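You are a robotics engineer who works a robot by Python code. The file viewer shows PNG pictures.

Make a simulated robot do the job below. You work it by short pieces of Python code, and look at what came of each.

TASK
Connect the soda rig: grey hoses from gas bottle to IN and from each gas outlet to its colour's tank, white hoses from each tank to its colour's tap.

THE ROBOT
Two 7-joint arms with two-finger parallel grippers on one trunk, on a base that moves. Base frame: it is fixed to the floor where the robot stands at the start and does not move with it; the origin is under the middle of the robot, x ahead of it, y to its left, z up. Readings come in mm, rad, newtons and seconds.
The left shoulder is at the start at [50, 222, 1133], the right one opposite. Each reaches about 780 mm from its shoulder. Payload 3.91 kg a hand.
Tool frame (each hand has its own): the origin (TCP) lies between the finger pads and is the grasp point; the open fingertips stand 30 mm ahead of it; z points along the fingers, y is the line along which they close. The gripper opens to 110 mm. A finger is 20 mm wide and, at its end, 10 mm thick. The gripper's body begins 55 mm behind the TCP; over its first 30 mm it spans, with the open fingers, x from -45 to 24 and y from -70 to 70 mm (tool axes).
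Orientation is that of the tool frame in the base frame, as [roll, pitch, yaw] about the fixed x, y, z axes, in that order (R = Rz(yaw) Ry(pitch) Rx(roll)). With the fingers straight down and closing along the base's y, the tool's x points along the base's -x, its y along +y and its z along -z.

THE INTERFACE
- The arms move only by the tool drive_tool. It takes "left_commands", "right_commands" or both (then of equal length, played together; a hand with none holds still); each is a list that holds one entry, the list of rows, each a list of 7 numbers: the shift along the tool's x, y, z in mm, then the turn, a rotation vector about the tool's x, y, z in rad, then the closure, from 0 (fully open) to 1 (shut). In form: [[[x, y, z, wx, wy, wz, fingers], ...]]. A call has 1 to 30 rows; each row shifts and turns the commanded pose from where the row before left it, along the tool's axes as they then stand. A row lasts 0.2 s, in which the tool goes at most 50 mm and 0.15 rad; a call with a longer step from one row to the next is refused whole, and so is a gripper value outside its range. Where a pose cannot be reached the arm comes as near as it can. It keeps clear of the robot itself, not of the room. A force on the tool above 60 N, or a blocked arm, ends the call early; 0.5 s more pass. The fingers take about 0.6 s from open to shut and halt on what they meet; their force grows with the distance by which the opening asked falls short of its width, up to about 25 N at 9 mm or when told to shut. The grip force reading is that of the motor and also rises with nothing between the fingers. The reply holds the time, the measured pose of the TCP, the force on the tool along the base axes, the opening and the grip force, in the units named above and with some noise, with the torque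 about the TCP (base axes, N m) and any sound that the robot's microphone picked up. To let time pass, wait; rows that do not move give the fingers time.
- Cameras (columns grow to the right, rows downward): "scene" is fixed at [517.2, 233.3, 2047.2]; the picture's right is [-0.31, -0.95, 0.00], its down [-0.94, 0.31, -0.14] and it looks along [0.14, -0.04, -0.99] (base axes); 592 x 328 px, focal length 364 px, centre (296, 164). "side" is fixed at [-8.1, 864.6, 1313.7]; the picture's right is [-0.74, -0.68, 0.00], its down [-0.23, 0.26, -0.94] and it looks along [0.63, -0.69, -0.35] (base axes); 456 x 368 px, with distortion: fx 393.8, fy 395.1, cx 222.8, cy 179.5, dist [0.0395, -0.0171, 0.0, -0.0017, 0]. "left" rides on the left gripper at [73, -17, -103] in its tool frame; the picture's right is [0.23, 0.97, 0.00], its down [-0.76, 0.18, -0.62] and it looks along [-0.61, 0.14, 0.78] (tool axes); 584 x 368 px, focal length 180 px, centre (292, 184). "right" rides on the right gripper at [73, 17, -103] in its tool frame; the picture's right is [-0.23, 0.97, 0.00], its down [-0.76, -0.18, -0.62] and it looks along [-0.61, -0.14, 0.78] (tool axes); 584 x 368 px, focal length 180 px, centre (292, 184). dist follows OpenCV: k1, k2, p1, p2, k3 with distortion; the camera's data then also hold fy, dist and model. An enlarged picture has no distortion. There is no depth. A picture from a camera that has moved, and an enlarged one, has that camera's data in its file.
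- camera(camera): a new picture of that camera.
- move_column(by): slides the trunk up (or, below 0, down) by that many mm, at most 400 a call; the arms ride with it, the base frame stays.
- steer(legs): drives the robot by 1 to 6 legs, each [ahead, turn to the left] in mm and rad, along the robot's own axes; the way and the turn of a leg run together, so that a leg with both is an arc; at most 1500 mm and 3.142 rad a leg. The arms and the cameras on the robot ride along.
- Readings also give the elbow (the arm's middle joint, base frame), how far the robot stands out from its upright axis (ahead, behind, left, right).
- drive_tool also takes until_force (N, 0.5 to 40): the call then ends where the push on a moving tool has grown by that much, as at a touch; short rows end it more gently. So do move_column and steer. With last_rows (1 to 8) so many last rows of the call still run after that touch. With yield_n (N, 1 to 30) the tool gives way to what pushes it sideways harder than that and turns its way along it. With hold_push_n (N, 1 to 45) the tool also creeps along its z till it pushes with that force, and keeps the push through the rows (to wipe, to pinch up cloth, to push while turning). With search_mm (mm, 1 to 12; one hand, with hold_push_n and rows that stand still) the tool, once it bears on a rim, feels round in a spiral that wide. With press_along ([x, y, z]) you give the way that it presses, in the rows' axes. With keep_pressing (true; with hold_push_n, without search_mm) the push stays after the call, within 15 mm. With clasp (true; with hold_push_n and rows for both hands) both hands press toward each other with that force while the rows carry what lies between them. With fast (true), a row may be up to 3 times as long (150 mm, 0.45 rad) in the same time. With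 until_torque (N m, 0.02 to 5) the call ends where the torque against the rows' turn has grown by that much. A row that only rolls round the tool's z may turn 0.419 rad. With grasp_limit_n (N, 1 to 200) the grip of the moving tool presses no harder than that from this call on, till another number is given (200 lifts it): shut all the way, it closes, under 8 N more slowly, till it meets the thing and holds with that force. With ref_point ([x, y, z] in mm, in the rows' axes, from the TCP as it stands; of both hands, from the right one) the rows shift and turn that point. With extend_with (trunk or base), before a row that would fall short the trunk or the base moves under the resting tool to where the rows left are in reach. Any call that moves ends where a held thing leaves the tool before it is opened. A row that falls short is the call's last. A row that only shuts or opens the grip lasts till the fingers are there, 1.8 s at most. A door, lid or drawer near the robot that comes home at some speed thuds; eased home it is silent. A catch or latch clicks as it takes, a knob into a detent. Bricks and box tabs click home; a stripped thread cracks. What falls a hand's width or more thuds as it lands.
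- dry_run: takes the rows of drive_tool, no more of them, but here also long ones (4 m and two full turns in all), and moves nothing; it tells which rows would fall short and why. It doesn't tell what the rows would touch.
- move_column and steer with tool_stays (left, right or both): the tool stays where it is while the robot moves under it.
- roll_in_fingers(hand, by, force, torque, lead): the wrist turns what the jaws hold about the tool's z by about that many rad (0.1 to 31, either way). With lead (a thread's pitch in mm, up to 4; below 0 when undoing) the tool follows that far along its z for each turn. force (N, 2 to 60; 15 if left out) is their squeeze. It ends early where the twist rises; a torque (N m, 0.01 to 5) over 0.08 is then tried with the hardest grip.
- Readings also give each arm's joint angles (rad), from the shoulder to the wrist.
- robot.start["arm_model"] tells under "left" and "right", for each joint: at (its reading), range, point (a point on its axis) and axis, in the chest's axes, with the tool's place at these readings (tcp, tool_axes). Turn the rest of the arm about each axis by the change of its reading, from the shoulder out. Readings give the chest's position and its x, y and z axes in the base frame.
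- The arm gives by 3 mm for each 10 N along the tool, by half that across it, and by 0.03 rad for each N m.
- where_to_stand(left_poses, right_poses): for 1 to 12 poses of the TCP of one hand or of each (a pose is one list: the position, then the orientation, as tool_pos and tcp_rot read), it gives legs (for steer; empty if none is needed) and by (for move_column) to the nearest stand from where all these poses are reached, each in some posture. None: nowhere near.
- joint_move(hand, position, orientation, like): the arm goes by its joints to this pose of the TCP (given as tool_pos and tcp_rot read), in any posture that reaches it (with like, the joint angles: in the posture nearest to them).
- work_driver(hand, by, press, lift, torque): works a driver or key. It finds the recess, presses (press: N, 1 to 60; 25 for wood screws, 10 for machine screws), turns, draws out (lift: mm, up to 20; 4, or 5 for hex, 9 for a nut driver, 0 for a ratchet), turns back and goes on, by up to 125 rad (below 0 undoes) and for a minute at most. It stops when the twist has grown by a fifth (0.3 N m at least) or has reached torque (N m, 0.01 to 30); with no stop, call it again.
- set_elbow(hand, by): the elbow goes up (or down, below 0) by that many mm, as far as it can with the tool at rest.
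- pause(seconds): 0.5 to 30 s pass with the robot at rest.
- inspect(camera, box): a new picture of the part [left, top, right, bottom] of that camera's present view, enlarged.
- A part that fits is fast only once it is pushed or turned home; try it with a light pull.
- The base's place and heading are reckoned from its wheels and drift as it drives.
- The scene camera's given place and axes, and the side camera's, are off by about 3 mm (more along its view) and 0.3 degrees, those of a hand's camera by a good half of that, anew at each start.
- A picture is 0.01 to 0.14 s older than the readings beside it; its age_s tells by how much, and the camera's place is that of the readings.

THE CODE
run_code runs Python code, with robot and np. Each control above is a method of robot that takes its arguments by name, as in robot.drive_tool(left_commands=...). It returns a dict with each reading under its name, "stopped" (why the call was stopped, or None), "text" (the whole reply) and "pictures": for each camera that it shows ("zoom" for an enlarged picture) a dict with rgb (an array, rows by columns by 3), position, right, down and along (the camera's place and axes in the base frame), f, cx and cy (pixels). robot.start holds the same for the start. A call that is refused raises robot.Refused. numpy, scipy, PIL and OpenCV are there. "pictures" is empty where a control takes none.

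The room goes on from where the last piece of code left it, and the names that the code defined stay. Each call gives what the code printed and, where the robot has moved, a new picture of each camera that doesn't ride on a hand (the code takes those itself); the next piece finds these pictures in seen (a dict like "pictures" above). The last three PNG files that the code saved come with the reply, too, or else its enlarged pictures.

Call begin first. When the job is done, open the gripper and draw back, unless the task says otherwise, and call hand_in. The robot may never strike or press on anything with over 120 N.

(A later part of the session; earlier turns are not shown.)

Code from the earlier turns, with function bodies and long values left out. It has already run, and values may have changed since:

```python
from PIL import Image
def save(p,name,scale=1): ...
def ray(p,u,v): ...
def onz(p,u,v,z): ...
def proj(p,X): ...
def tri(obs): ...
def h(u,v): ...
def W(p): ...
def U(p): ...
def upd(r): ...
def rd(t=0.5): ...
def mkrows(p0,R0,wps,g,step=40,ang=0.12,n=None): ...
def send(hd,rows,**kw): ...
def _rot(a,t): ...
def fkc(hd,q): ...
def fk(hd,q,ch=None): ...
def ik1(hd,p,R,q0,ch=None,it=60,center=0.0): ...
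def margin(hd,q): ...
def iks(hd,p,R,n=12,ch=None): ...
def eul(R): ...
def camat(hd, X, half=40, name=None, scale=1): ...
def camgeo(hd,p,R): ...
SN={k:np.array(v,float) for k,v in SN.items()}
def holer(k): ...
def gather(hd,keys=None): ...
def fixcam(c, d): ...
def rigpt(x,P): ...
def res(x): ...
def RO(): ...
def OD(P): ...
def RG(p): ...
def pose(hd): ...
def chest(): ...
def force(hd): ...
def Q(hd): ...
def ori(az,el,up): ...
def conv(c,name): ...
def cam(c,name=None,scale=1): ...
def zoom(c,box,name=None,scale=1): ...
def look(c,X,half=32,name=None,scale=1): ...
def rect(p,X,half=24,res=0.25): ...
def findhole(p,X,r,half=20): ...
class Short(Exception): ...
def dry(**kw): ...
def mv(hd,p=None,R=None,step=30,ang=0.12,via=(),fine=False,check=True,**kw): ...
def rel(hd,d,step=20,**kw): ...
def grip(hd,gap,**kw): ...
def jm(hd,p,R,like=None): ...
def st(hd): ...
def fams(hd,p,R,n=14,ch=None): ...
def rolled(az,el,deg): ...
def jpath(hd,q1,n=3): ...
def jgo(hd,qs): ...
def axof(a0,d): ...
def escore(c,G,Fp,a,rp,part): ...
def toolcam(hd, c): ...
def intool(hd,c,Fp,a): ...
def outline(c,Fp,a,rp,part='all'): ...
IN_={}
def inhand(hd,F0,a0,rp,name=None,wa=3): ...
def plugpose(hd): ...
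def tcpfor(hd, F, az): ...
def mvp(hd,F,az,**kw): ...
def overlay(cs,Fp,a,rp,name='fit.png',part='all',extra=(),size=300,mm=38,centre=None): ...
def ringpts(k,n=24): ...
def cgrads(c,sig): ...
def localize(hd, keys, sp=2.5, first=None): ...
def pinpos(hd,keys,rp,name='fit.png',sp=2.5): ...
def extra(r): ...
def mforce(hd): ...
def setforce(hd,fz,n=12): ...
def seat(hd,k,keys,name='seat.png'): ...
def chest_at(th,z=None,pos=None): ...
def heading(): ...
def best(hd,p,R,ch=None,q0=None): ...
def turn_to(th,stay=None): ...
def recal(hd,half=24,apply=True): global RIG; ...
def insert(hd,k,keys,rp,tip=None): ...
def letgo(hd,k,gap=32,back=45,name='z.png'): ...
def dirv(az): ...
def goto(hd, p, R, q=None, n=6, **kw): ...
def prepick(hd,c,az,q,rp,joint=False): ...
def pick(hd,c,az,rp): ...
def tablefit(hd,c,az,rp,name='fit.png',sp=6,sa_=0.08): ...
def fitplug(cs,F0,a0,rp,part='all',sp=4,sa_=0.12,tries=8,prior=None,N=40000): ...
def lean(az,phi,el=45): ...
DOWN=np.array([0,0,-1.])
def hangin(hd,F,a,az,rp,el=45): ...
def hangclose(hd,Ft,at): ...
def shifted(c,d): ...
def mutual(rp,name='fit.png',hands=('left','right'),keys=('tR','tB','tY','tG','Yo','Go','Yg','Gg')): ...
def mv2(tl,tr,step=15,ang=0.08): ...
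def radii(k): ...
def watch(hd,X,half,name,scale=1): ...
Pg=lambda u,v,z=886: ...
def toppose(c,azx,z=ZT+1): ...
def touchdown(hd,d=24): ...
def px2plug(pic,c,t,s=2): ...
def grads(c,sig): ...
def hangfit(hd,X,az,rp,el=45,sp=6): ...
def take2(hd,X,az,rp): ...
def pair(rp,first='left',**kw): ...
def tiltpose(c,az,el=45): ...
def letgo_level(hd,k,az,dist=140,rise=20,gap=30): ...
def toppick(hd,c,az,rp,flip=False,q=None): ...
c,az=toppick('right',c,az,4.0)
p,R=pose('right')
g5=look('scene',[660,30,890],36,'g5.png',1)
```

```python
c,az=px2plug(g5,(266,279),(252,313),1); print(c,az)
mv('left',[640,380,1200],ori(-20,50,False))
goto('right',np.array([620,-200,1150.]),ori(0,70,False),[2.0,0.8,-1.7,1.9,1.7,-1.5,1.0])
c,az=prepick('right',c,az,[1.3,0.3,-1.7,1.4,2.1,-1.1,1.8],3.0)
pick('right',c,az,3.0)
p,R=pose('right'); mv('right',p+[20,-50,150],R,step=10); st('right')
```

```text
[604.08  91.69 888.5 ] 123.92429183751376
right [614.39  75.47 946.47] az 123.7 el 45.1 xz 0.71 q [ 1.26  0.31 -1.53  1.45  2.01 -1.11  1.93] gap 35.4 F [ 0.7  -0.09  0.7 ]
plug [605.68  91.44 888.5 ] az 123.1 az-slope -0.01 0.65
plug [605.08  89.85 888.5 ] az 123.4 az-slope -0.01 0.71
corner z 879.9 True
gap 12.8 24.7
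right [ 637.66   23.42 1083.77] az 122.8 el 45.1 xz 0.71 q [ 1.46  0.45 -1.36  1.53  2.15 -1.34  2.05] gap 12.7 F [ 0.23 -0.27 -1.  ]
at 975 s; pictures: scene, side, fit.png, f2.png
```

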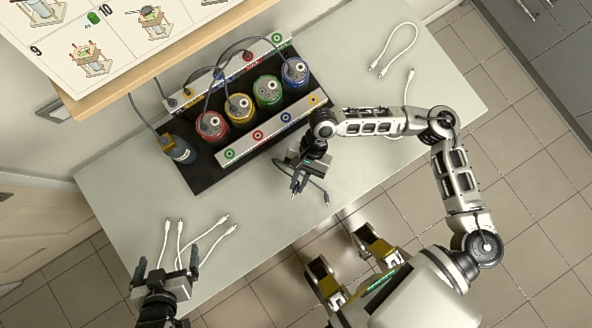

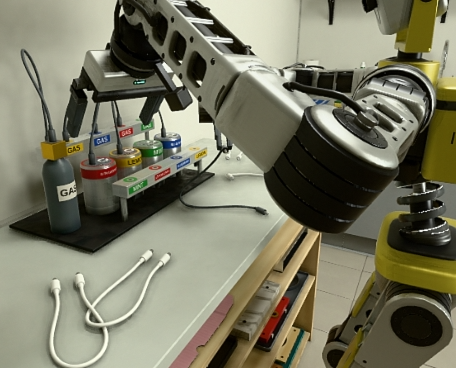

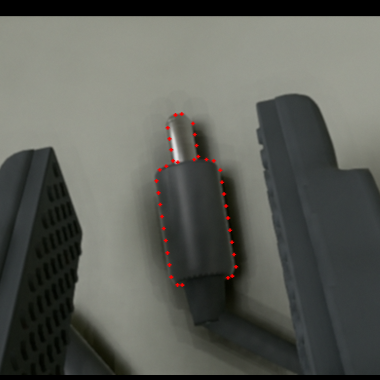

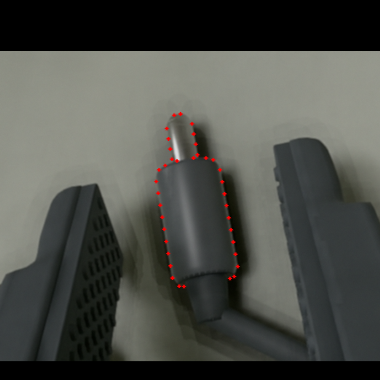

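```python
via=[([630,-60,1230],ori(130,65,True)),([610,-100,1320],ori(150,85,True)),([610,-110,1330],ori(20,82,False)),([640,-100,1340],ori(55,75,False))]
mv('right',[700,-90,1350],lean(0,55),via=via,step=12,ang=0.07); rd(3); st('right')
mv('left',[650,120,1090],ori(-35,45,False))
A=look('scene',[740,0,1060],45,'t.png',1); B=cam('left','l.png',1)
```

```text
right [ 700.01  -87.62 1351.17] az -39.3 el 23.9 xz -0.40 q [ 2.54  0.15 -1.93  1.59  1.42 -1.83  0.68] gap 12.9 F [ 0.58 -0.16  0.4 ]
at 997 s; pictures: scene, side, t.png, l.png
```

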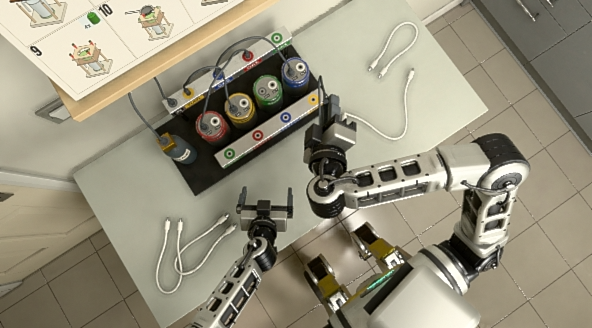

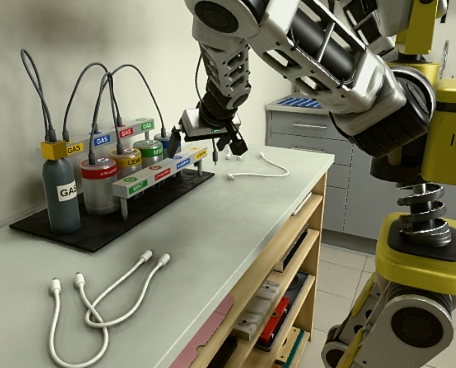

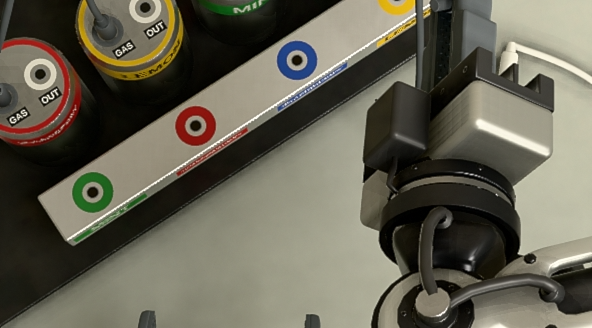

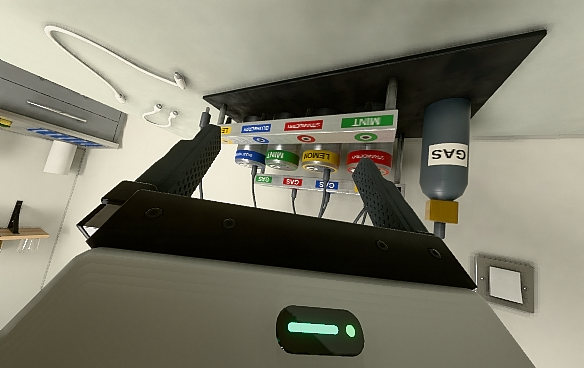

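```python
sdv=conv(seen['side'],'side') if 'name' not in seen['side'] else seen['side']
X,e=tri([(sdv,215,157),(B,205,119)]); print(X,e)
S_=look('side',X,30); v=look('left',X,36)
F,a,s_=fitplug([S_],X+13*DOWN,DOWN,3.0,sp=4,sa_=0.02,prior=lambda F,b:5*np.sum((b-DOWN)**2)); print(F,a,s_)
overlay([S_,v],F,a,3.0,size=300); look('side',[730,-90,1200],80,'s.png',1); st('left')
```

```text
[716.84 -86.05 995.47] [0.6, 0.6]
[ 743.5 -121.5  971.7] [ 0.02 -0.   -1.  ] 0.9695416696467374
left [ 650.53  117.14 1088.87] az -34.7 el 45.3 xz -0.70 q [-0.68  2.38  0.68  2.33  1.04 -0.52  1.24] gap 110.2 F [-0.15 -0.17  0.8 ]
at 999 s; pictures: fit.png, s.png
```

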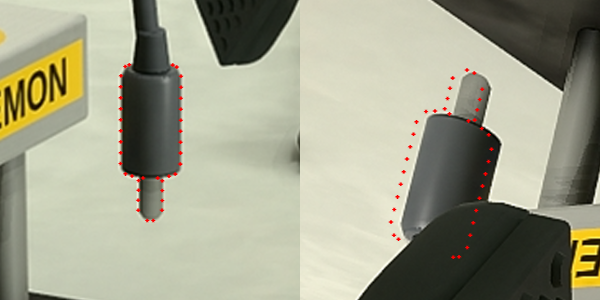

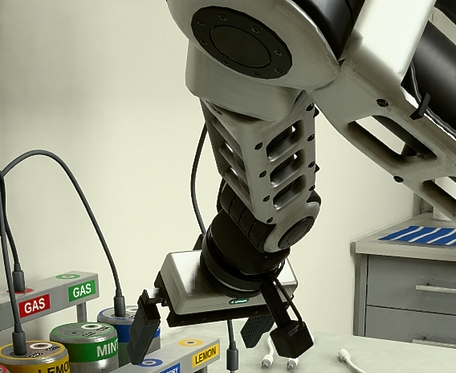

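```python
mv('left',[640,300,1130],ori(-25,45,False))
p,R=pose('right'); mv('right',p+[0,60,35],R,step=8); rd(3)
X=np.array([722,-33,1027.]); S_=look('side',X,30)
jm('left',[650,280,1130],ori(-25,45,False),[1.1,1.2,-0.8,2.2,1.1,-1.3,0.7]); st('left')
def hangfit(hd,X,az,rp,el=45,sp=6,aux=None):
    R=ori(az,el,False); grip(hd,110); pr=lambda F,b:5*np.sum((b-DOWN)**2)
    mv(hd,X-R@[0,0,20]-60*dirv(az),R,step=20); rd(1); v=look(hd,X,42); A=aux or look('scene',X,28)
    f1=fitplug([v],X+13*DOWN,DOWN,rp,sp=[sp*0.8,sp*0.8,sp*1.6],sa_=0.02,prior=pr,tries=4)
    if aux: f2=fitplug([A],f1[0],DOWN,rp,sp=5,sa_=0.02,prior=pr,tries=4); e=None
    else:
        Y,e=tri([(v,*proj(v,f1[0]-13*DOWN)),(A,*proj(A,X))]); Y=Y+13*DOWN
        f2=fitplug([A],Y,DOWN,rp,sp=[1.5,1.5,0.3],sa_=0.01,prior=lambda F,b:pr(F,b)+0.05*(F[2]-Y[2])**2+0.004*np.sum((F-Y)**2),tries=3,N=8000)
    Z_,e2=tri([(v,*proj(v,f1[0])),(A,*proj(A,f2[0]))]); o,d=ray(v,*proj(v,f1[0])); F=o+d*((Z_-o)@d)
    print('hang',F,'single',f1[0],round(f1[2],2),round(f2[2],2),e,e2)
    Image.fromarray(np.hstack([overlay([v],F,DOWN,rp,None,size=260),overlay([A],f2[0],DOWN,rp,None,size=260)])).save('f1.png')
    if f1[2]<0.45 or max(e2)>3: raise Short('poor fit')
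    return F,DOWN.copy()
F,a=hangfit('left',X,-25,3.0,aux=S_)
F3,a3,Ft,at,s_=hangin('left',F,a,-25,3.0); st('left')
```

```text
left [ 649.64  280.49 1129.07] az -25.0 el 45.0 xz -0.71 q [ 0.93  1.46 -0.64  2.27  1.44 -1.1   0.38] gap 110.2 F [0.59 0.25 0.2 ]
hang [ 757.99  -65.08 1001.06] single [ 729.68  -52.49 1009.15] 0.6 0.35 None [6.1, 6.1]
Traceback (most recent call last):
  File "code96", line 19, in <module>
    F,a=hangfit('left',X,-25,3.0,aux=S_)
        ~~~~~~~^^^^^^^^^^^^^^^^^^^^^^^^^
  File "code96", line 17, in hangfit
    if f1[2]<0.45 or max(e2)>3: raise Short('poor fit')
                                ^^^^^^^^^^^^^^^^^^^^^^^
Short: poor fit
at 1015 s; pictures: scene, side, f1.png
```

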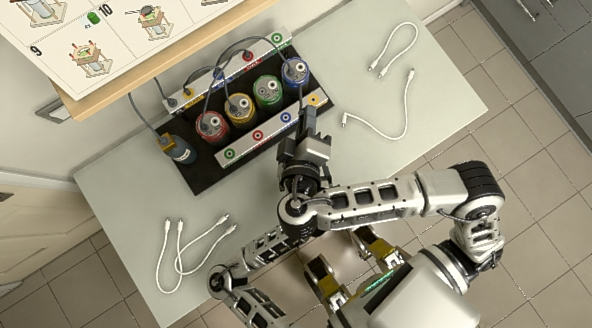

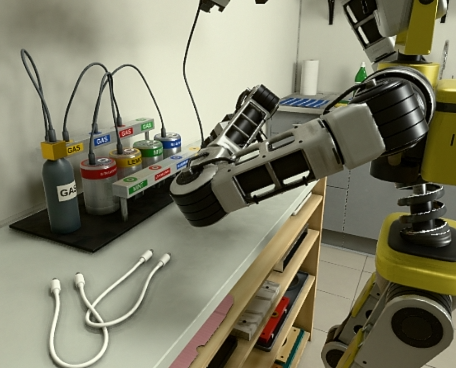

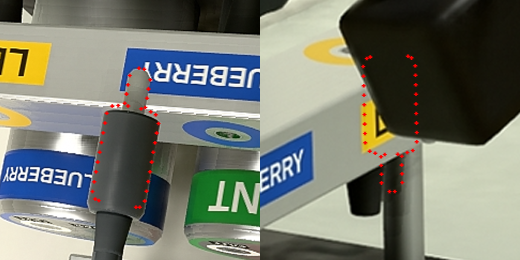

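```python
def hangfit2(hd,X,az,rp,daz=40,el=45,sp=5):
    grip(hd,110); pr=lambda F,b:5*np.sum((b-DOWN)**2); s=1 if hd=='left' else -1; O=[]
    for a_ in(az+s*daz*0.6,az-s*daz*0.4):
        R=ori(a_,el,False); mv(hd,X-R@[0,0,20]-65*dirv(a_),R,step=20); rd(1); v=look(hd,X,42)
        f=fitplug([v],X+13*DOWN,DOWN,rp,sp=[sp,sp,sp],sa_=0.02,prior=pr,tries=4); O.append((v,f)); X=f[0]-13*DOWN
    F,e=tri([(v,*proj(v,f[0])) for v,f in O]); print('hang',F,[(f[0],round(f[2],2)) for v,f in O],e)
    overlay([v for v,f in O],F,DOWN,rp,'f1.png',size=260)
    if min(f[2] for v,f in O)<0.45 or max(e)>2.5: raise Short('poor fit')
    return F,DOWN.copy()
F,a=hangfit2('left',np.array([728,-52,1022.]),-25,3.0)
F3,a3,Ft,at,s_=hangin('left',F,a,-25,3.0); st('left')
```

```text
hang [ 741.23  -57.51 1005.82] [(array([ 744.52,  -57.4 , 1005.26]), np.float64(0.91)), (array([ 740.64,  -57.11, 1005.76]), np.float64(0.93))] [0.2, 0.2]
in [-0.8   1.23  0.69] [15.37 -1.1  31.22] [ 0.73 -0.    0.69] 0.86 clear 4.7
left [ 729.97  -49.82 1038.67] az -25.0 el 45.2 xz -0.70 q [ 1.16  0.23 -1.2   1.79  0.58 -1.43  0.91] gap 50.0 F [0.25 0.14 0.2 ]
at 1024 s; pictures: scene, side, f1.png, f2.png
```

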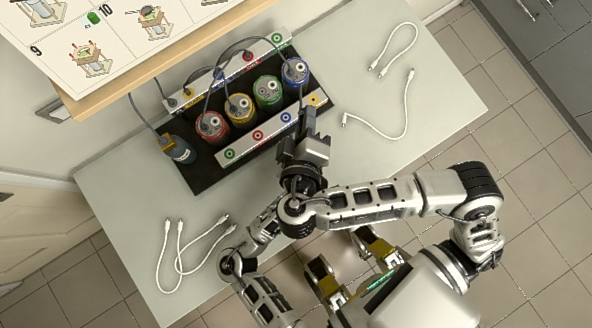

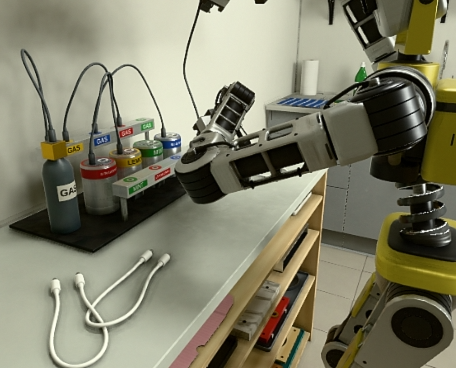

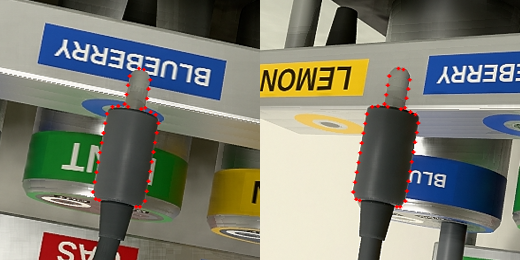

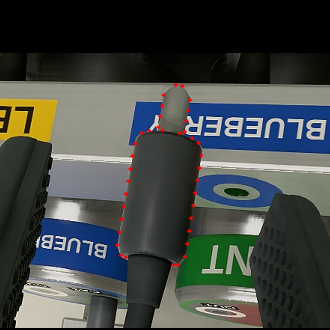

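```python
hangclose('left',Ft,at); pair(3.0,keys=('tR','tB','tY','tG','Yo','Go'))
look('scene',[800,0,1150],50,'t.png',1)
for th in(-10,-16): print(th,best('left',*tcpfor('left',SN['Gg']+[0,0,40],-15),chest_at(th)),best('right',*tcpfor('right',[800,-230,1130],15),chest_at(th)))
for th in(20,28): print(th,[best('right',*tcpfor('right',SN['gG']+[0,0,40],az),chest_at(th)) for az in(35,50)])
```

```text
gap 12.8
loc left [-2.8  -0.23  1.11] {'tR': 0.99, 'tB': 0.97, 'tY': 0.92, 'tG': 0.91, 'Yo': 0.97, 'Go': 0.98}
loc right [-1.53  1.36  1.5 ] {'tR': 0.94, 'tB': 0.95, 'tY': 0.88, 'tG': 0.93, 'Yo': 0.4, 'Go': 0.92}
left in hand [16.16 -0.43 31.21] [ 0.71 -0.01  0.71] angle 44.9 0.77 0.82 clear 5.2 dis [-0.22 -0.45 -0.4 ]
right in hand [ 9.66  0.14 37.96] [0.71 0.04 0.7 ] angle 44.5 0.9 0.73 clear 5.3 dis [-0.05  0.15  0.52]
-10 [ 1.41  0.27 -1.17  1.15  0.75 -1.23  0.75] [ 1.52  0.7  -1.18  1.67  1.15 -1.25  0.51]
-16 [ 1.38  0.45 -1.16  1.31  0.75 -1.28  0.81] [ 1.53  0.53 -1.19  1.55  1.15 -1.23  0.45]
20 [array([ 1.37,  0.8 , -0.82,  0.91,  1.27, -1.17, -0.32]), array([ 1.45,  0.67, -0.66,  0.57,  1.33, -1.31, -0.81])]
28 [array([ 1.29,  1.08, -0.83,  1.09,  1.35, -1.15, -0.24]), array([ 1.32,  0.98, -0.7 ,  0.83,  1.46, -1.3 , -0.69])]
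at 1035 s; pictures: scene, side, fit.png, t.png
```

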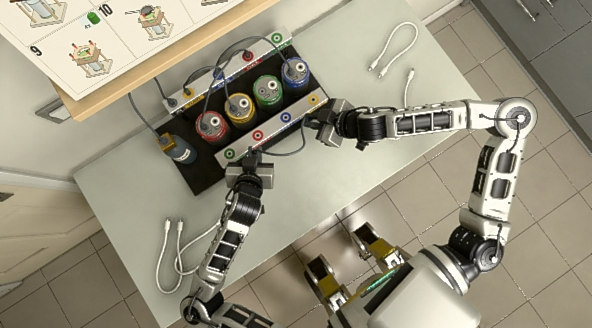

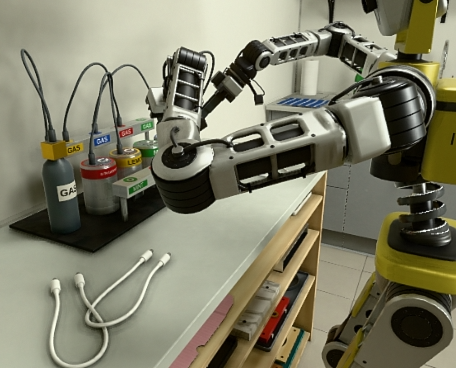

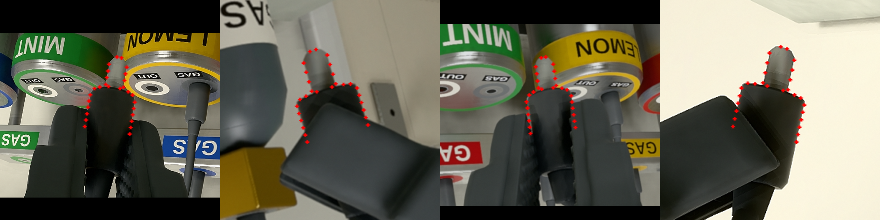

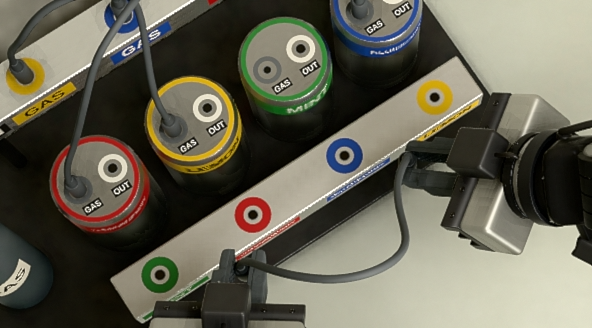

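```python
def tiltfor(hd,F,az,el):
    R=ori(az,el,False); return np.array(F,float)-R@IN_[hd][0],R
mv2(tiltfor('left',[720,110,1100],-15,80),tiltfor('right',[720,-110,1100],15,80)); rd(1)
look('scene',[800,0,1150],50,'t1.png',1)
mv2(tcpfor('left',[760,100,1100],-15),tcpfor('right',[760,-100,1100],15)); rd(2)
look('scene',[800,0,1150],50,'t2.png',1);
```

```text
at 1043 s; pictures: scene, side, t1.png, t2.png
```

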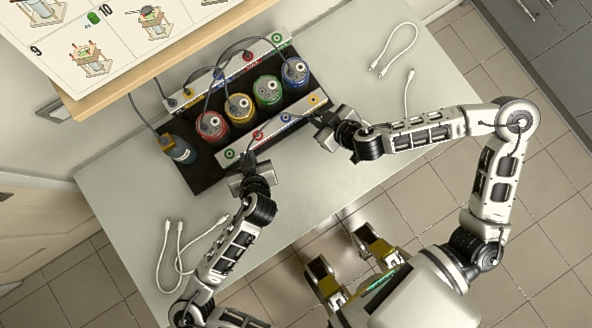

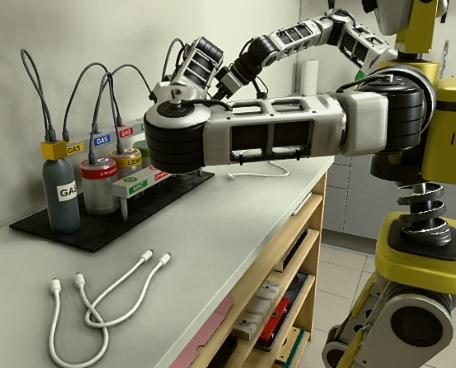

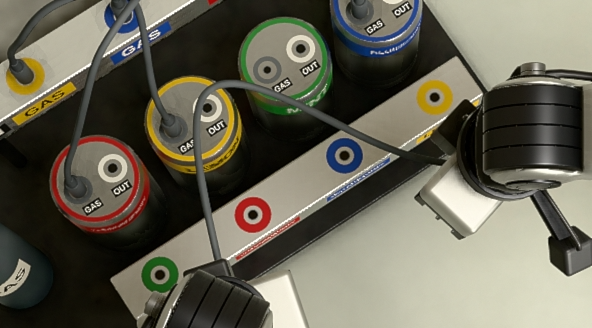

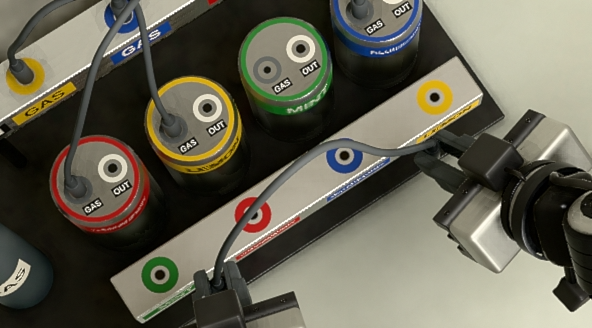

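```python
mv2(tcpfor('left',[790,60,1100],-10),tcpfor('right',[770,-130,1110],20))
turn_to(-13); recal('left')
mv2(tcpfor('left',[850,-25,1080],-12),tcpfor('right',[790,-220,1120],20))
mvp('left',SN['Gg']+[0,0,13.3+28],-12,step=10); rd(1); st('left')
tip,a=pinpos('left',['Gg','Go','Yo'],3.0,sp=3)
if insert('left','Gg',['Go','Yo'],3.0,tip):
    letgo_level('left','Gg',-12,120,50); mv('left',[700,220,1200],ori(-15,45,False),step=20)
look('scene',[900,-80,1150],55,'t.png',1);
```

```text
turn None -13.1 [ 227.63    0.53 1198.77]
recal left [ 2.14 -1.2  -0.7 ] yaw 0.07 deg ['Yo', 'Gg', 'Go', 'Bo', 'tR', 'tB', 'tY'] med res 0.02 max 0.12
left [ 912.38  -36.45 1091.87] az -11.8 el 45.0 xz -0.71 q [ 1.46  0.36 -1.29  1.21  0.79 -1.23  0.89] gap 12.8 F [-0.04  0.22  0.  ]
loc left [-0.48 -2.18 -0.2 ] {'Gg': 0.96, 'Go': 0.87, 'Yo': 0.5}
tip-socket [ 0.23 -3.46 29.49] axis [-0.  0. -1.]
loc left [ 0.36 -1.77 -0.24] {'Gg': 0.96, 'Go': 0.88, 'Yo': 0.44}
tip-socket [ 0.05 -0.33  7.75] axis [-0.  0. -1.]
touch at depth 9.0 {'stopped in row 12 (left hand)': "the force on the tool changed by as much as was asked; the commanded pose now lies on the row's line, as far along as the tool got"}
9.0/2 9.0/5 9.3/8 9.7/9 11.1/11 11.4/13 13.6/10['snap'] 13.6/12 13.7/15 lat [-0.76 -0.42]
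snap True depth 14.5 [-0.58 -2.56  0.52]
at 1080 s; pictures: scene, side, f1.png, z.png, t.png
```

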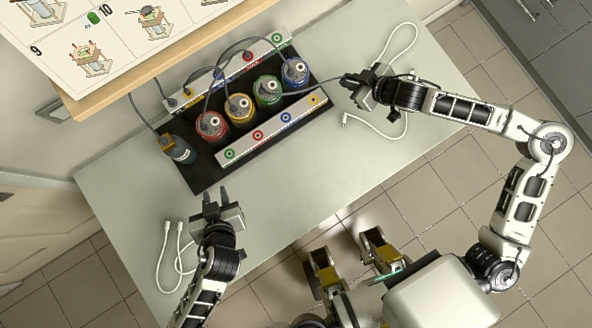

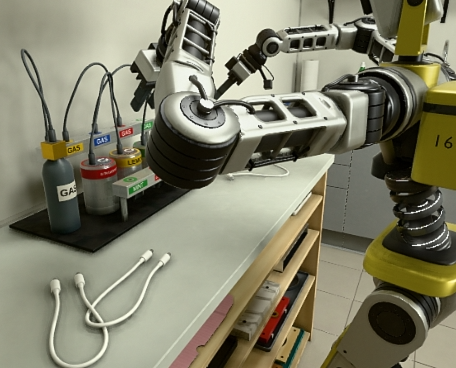

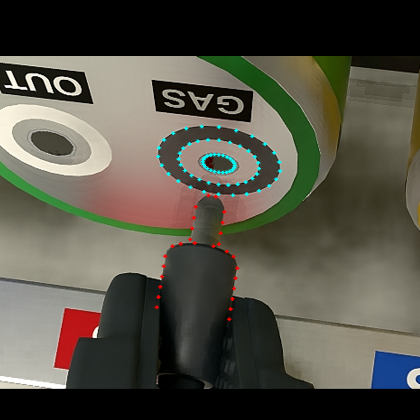

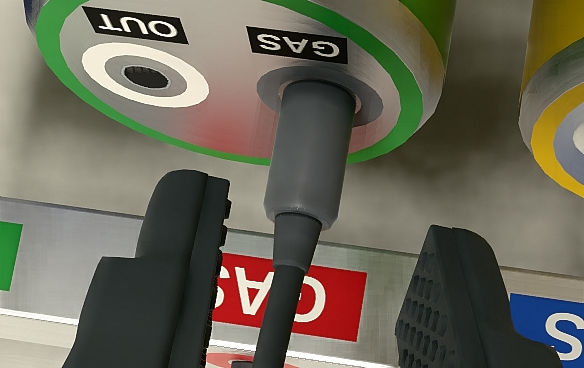

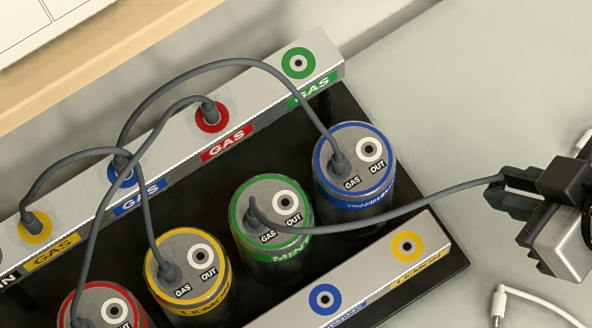

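```python
mvp('right',[840,-190,1170],35,step=12)
turn_to(30,'right'); recal('right')
mvp('right',[1005,-175,1200],45,via=[tcpfor('right',[910,-190,1220],45)],step=10); rd(1); st('right')
look('scene',[970,-100,1180],50,'t1.png',1)
mvp('right',SN['gG']+[0,0,13.3+25],45,step=8,fine=True); rd(1); st('right')
look('scene',[970,-100,1150],50,'t2.png',1)
tip,a=pinpos('right',['gG','gR'],3.0,sp=3)
```

```text
turn None 30.2 [ 226.2     3.24 1198.87]
recal right [-1.19  1.04 -1.4 ] yaw 0.17 deg ['gG', 'Ro', 'Yo', 'Go', 'Bo', 'tG', 'tR'] med res 0.06 max 0.19
right [ 988.83 -188.2  1232.77] az 42.7 el 44.4 xz -0.71 q [ 2.05  1.14 -1.69  0.89  1.89 -1.23 -0.54] gap 12.8 F [-0.12 -0.07  0.1 ]
right [1004.01 -168.93 1128.47] az 42.6 el 44.4 xz -0.71 q [ 1.78  1.18 -1.67  0.98  1.94 -0.98 -0.57] gap 12.8 F [ 0.12 -0.66 -0.5 ]
loc right [0.44 0.37 1.39] {'gG': 0.97, 'gR': 0.47}
tip-socket [-0.98  1.71 24.55] axis [-0. -0. -1.]
at 1100 s; pictures: scene, side, t1.png, t2.png, fit.png
```

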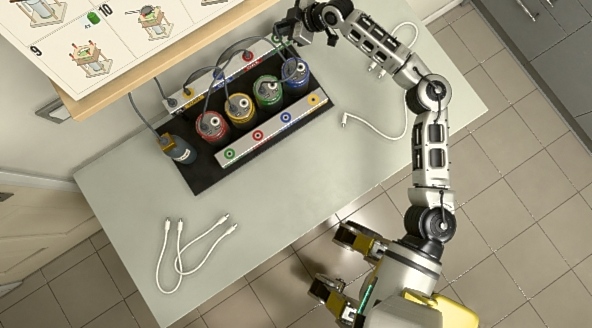

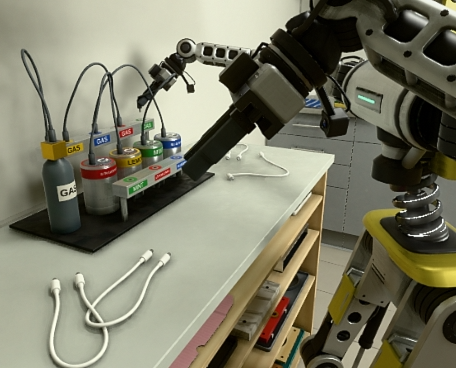

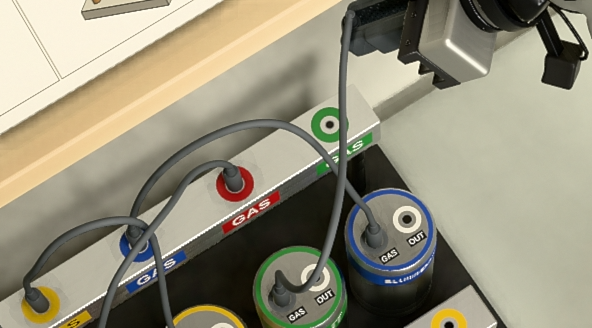

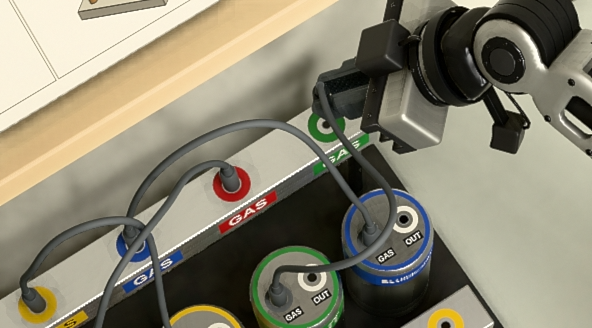

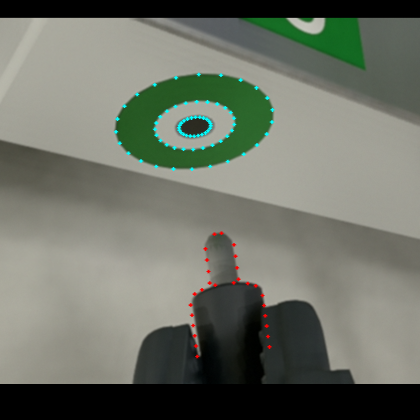

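```python
if insert('right','gG',['gR'],3.0,tip):
    letgo_level('right','gG',50,120,40); mv('right',[800,-300,1200],ori(30,45,False),step=20); mv('right',[700,-180,1200],ori(20,45,False),step=20)
    turn_to(0); grip('right',110); mv('right',[700,-220,1150],ori(15,50,False)); recal('right')
    mv('left',[520,430,1250],ori(0,45,False))
    look('scene',[950,0,1150],60,'t.png',2); look('side',[950,0,1130],70,'s.png',2)
```

```text
loc right [-0.79  0.23  1.18] {'gG': 0.96, 'gR': 0.46}
tip-socket [-0.36  0.26  8.79] axis [ 0.  0. -1.]
touch at depth 6.9 {'stopped in row 11 (right hand)': "the force on the tool changed by as much as was asked; the commanded pose now lies on the row's line, as far along as the tool got"}
6.8/3 6.9/6 8.0/7 8.5/9 8.7/10 9.2/12 11.9/11['snap'] 13.1/11 13.2/13 lat [-0.27 -2.86]
snap True depth 13.3 [ 0.47 -0.17  0.4 ]
turn None -0.0 [ 226.83    1.91 1196.77]
recal right [ 0.93  2.44 -0.88] yaw 0.07 deg ['Yo', 'tG', 'tR', 'tB', 'tY'] med res 0.05 max 0.12
at 1134 s; pictures: scene, side, z.png, t.png, s.png
```

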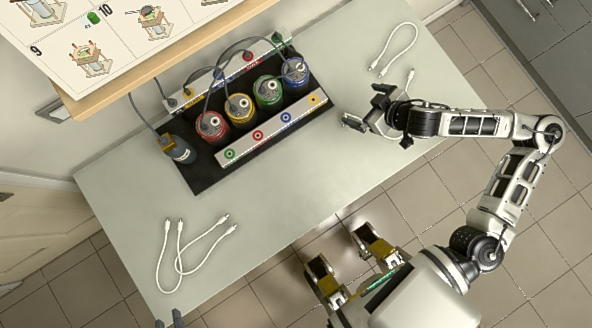

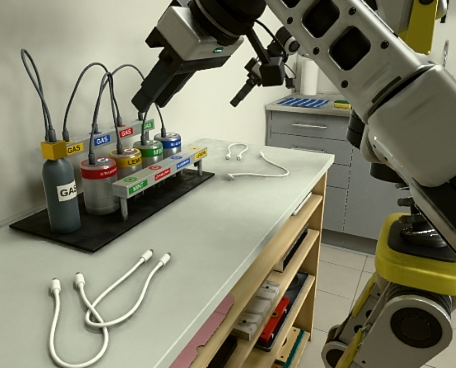

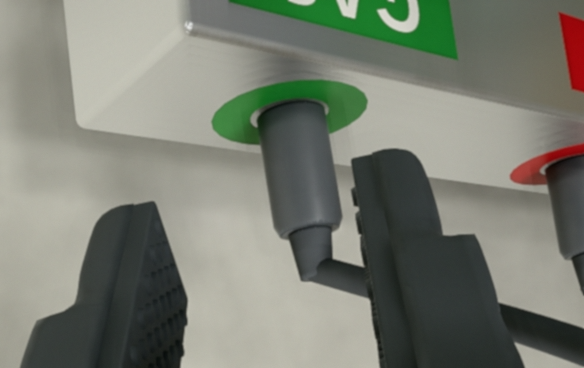

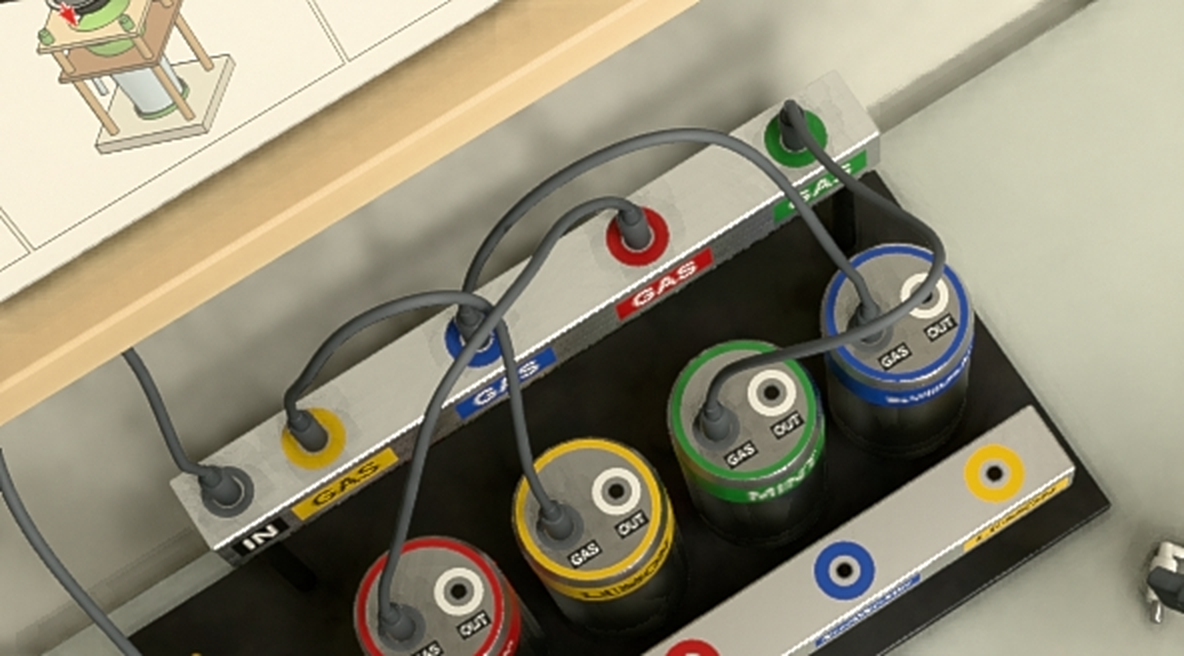

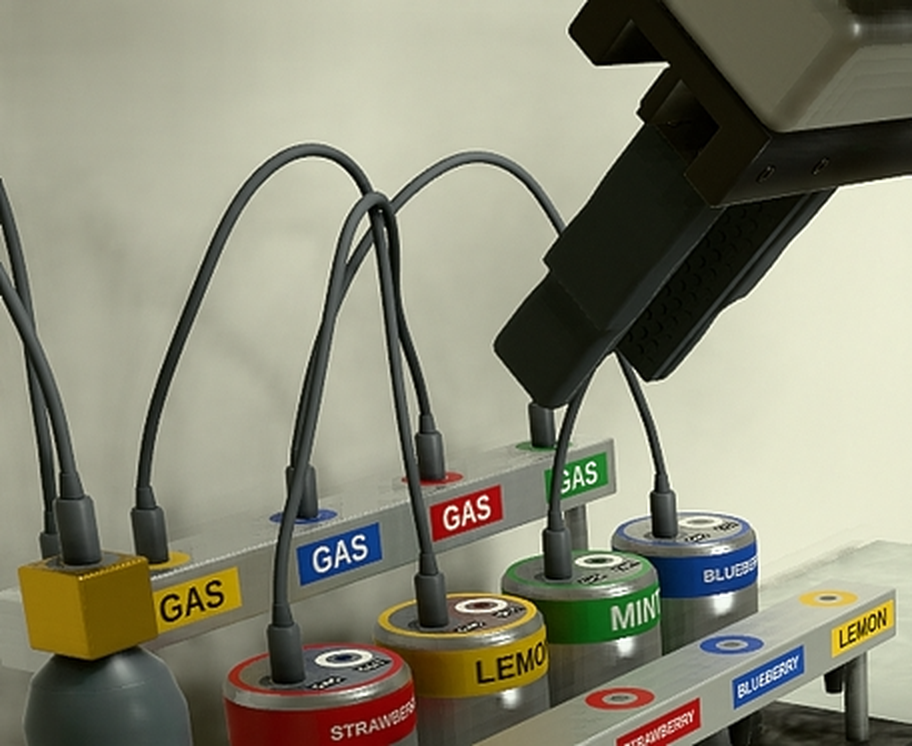

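```python
mv('right',[720,-300,1130],ori(35,25,False)); v=cam('right'); w=watch('right',[930,-100,1130],75,'w.png',2); A=look('scene',[930,-110,1120],35,'t.png',1)
mv('left',[640,380,1200],ori(-20,50,False)); st('left')
```

```text
left [ 639.25  381.95 1198.77] az -19.7 el 50.1 xz -0.64 q [ 1.5   1.58 -0.96  2.    1.72 -1.36  0.12] gap 29.9 F [-0.8 -0.6  0.6]
at 1137 s; pictures: scene, side, w.png, t.png
```

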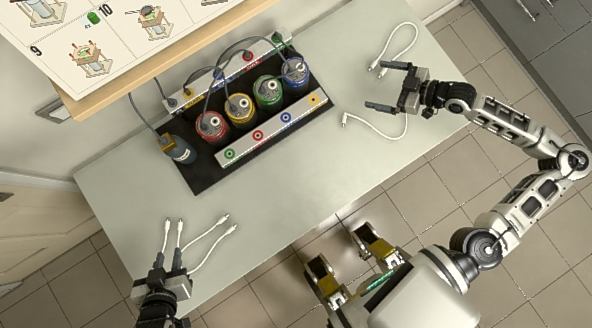

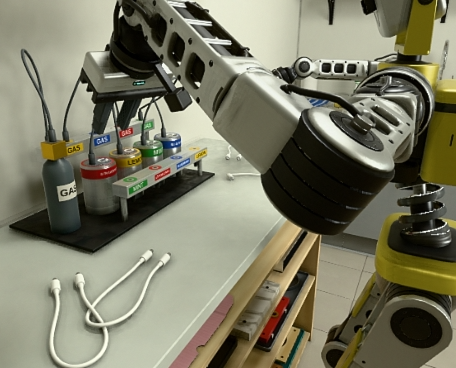

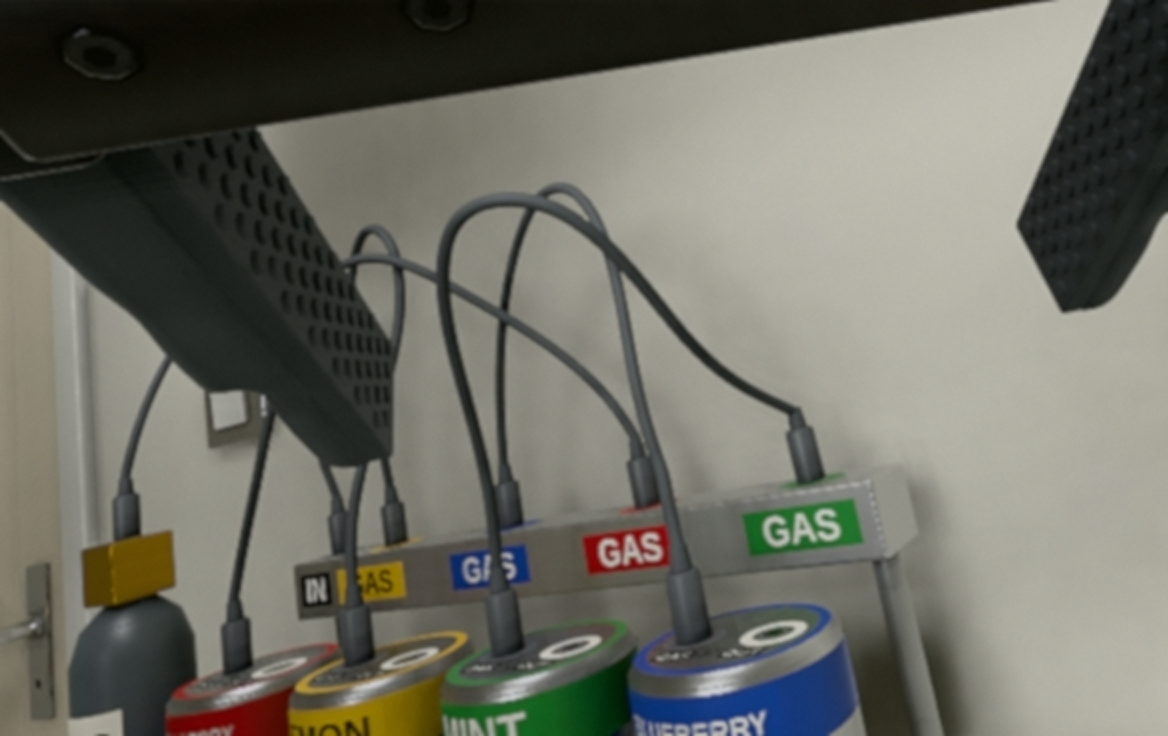

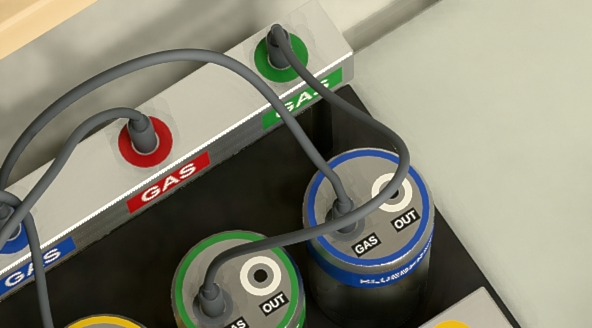

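```python
mv('right',[650,-150,1200],ori(0,55,False))
g=look('scene',[760,-470,890],30,'g.png',1)
F,a,s_=fitplug([g],np.array([752,-510,888.5]),dirv(-50),4.0,sp=[8,8,0.3],sa_=0.2,prior=lambda F,b:0.1*(F[2]-888.5)**2+10*b[2]**2)
c=F-13*a; az=np.degrees(np.arctan2(a[1],a[0])); print(c,az,s_); overlay([g],F,a,4.0,size=260)
```

```text
[ 739.69 -496.47  888.48] -55.18760984422017 0.8218288452486446
at 1139 s; pictures: scene, side, g.png, fit.png
```

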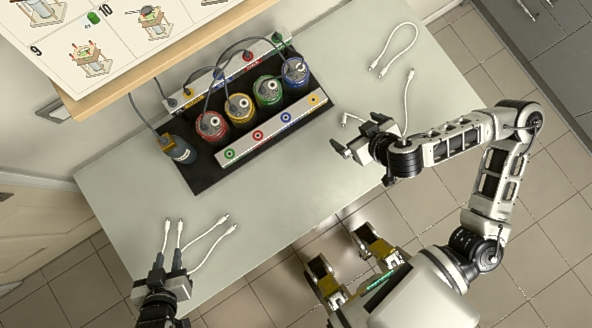

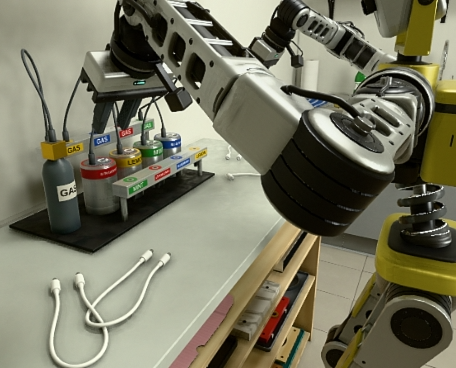

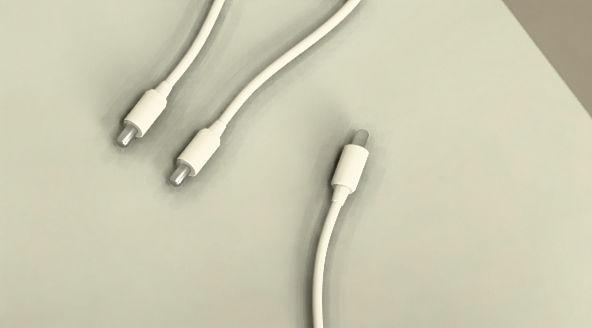

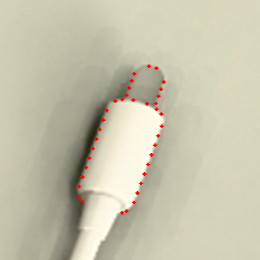

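```python
c,az=prepick('right',c,az,[1.65,1.0,-2.09,1.5,0.7,-1.3,-1.0],4.0)
pick('right',c,az,4.0)
p,R=pose('right'); mv('right',p+[-30,70,130],R,step=10)
mv('right',[680,-370,1200],lean(15,85),step=10,ang=0.06)
QL=[1.1,1.1,-0.9,2.3,1.05,-1.35,0.7]
jm('left',[660,260,1130],ori(-25,45,False),QL); grip('left',110); mv('left',[660,150,1090],ori(-40,45,False))
mv('right',[700,-90,1350],lean(0,55),via=[([680,-340,1335],lean(10,75))],step=12,ang=0.06); rd(3); st('right'); st('left')
A=look('scene',[740,0,1060],45,'t.png',1); B=cam('left','l.png',1)
```

```text
right [ 730.41 -480.97  944.57] az -55.2 el 45.0 xz 0.71 q [ 1.62  1.15 -2.03  1.67  0.7  -1.22 -1.32] gap 35.8 F [ 1.41 -0.51  0.1 ]
plug [ 740.18 -496.45  888.5 ] az -55.0 az-slope 0.02 0.78
plug [ 741.07 -496.66  888.5 ] az -55.1 az-slope 0.03 0.75
corner z 880.3 True
gap 13.3 25.6
right [ 702.81  -90.68 1349.77] az -39.5 el 24.1 xz -0.41 q [ 2.43  0.17 -1.8   1.57  1.3  -1.92  0.66] gap 13.2 F [-0.25  1.32 -0.5 ]
left [ 659.38  150.7  1089.17] az -39.7 el 45.0 xz -0.71 q [ 1.04  1.04 -0.87  2.28  1.19 -1.2   0.45] gap 109.9 F [ 0.27 -0.49  0.3 ]
at 1182 s; pictures: scene, side, f2.png, t.png, l.png
```

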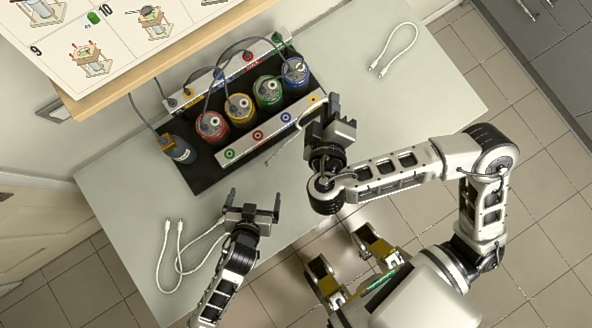

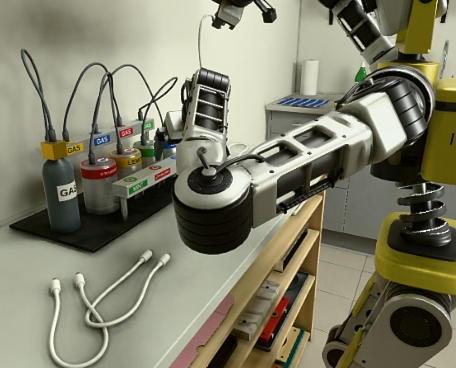

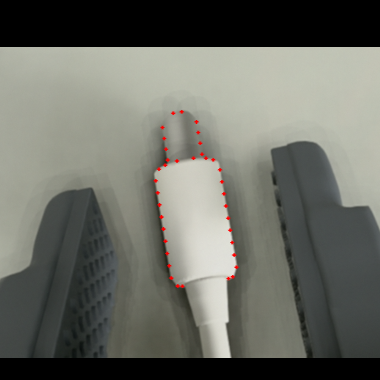

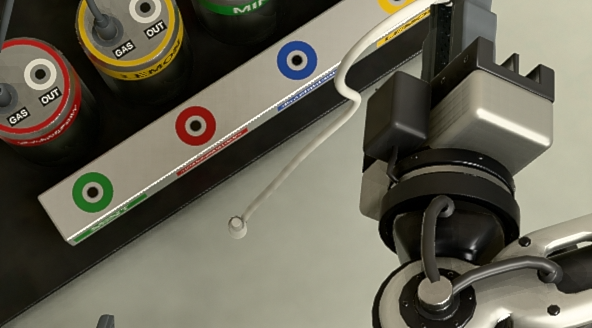

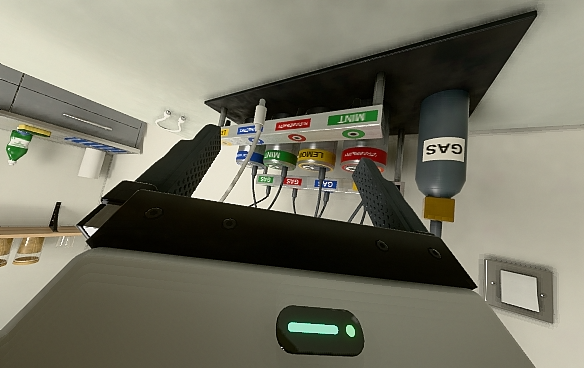

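```python
def take2(hd,X,az,rp):
    F,a=hangfit2(hd,X,az,rp); F3,a3,Ft,at,s_=hangin(hd,F,a,az,rp)
    if not(s_>0.5 and np.linalg.norm(F3-F)<6): raise Short('check the hang')
    hangclose(hd,Ft,at)
X,e=tri([(A,238,227),(B,260,114)]); print(X,e)
take2('left',X,-20,4.0); pair(4.0,keys=('tR','tB','tY','tG','Yo','Go'))
```

```text
[726.28  55.44 998.12] [9.4, 9.4]
hang [732.13  46.96 981.88] [(array([733.12,  47.04, 982.23]), np.float64(0.77)), (array([730.54,  47.87, 981.76]), np.float64(0.69))] [0.6, 0.6]
in [ 0.09 -0.44 -1.36] [16.86 -0.36 32.19] [0.72 0.   0.69] 0.88 clear 6.5
gap 13.7
loc left [0.45 0.6  1.02] {'tR': 0.98, 'tB': 0.98, 'tY': 0.94, 'tG': 0.9, 'Yo': 0.95, 'Go': 0.96}
loc right [0.92 0.45 0.82] {'tR': 0.94, 'tB': 0.96, 'tY': 0.9, 'tG': 0.93, 'Yo': 0.72, 'Go': 0.92}
left in hand [15.92 -0.55 31.45] [ 0.71 -0.02  0.71] angle 45.0 0.6 0.78 clear 5.2 dis [-0.32 -0.57 -0.07]
right in hand [ 9.35  0.05 36.24] [0.73 0.02 0.68] angle 43.1 0.8 0.68 clear 3.8 dis [-0.06  0.13  0.2 ]
at 1223 s; pictures: scene, side, f1.png, f2.png, fit.png
```

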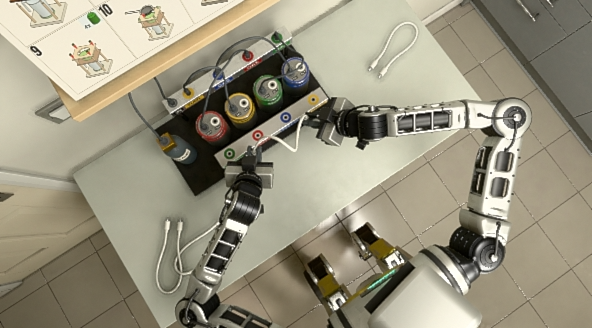

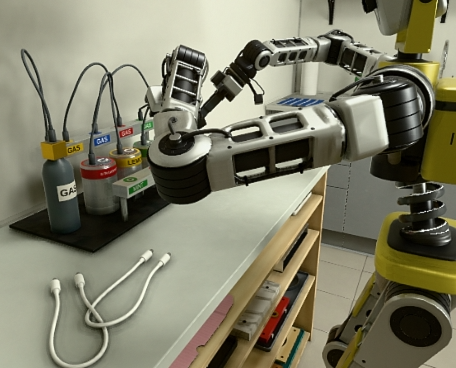

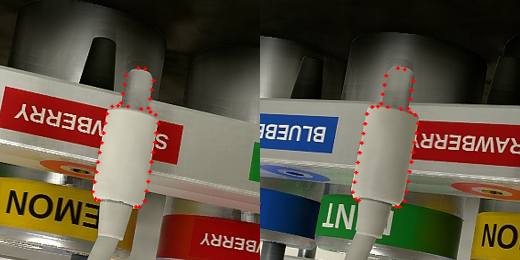

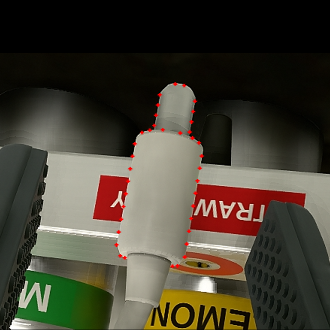

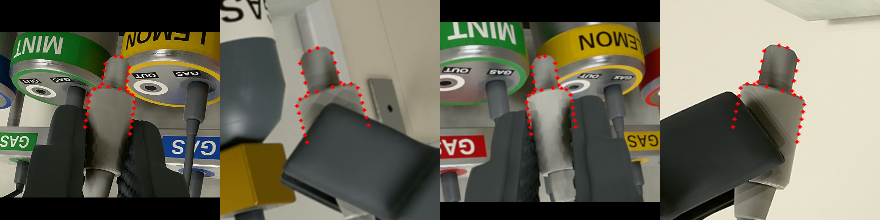

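```python
mv2(tcpfor('left',[790,70,1080],-12),tcpfor('right',[700,-112,1050],10)); rd(2)
look('scene',[760,-20,1130],45,'t.png',1); look('side',[760,-20,1150],70,'s.png',1);
```

```text
at 1227 s; pictures: scene, side, t.png, s.png
```

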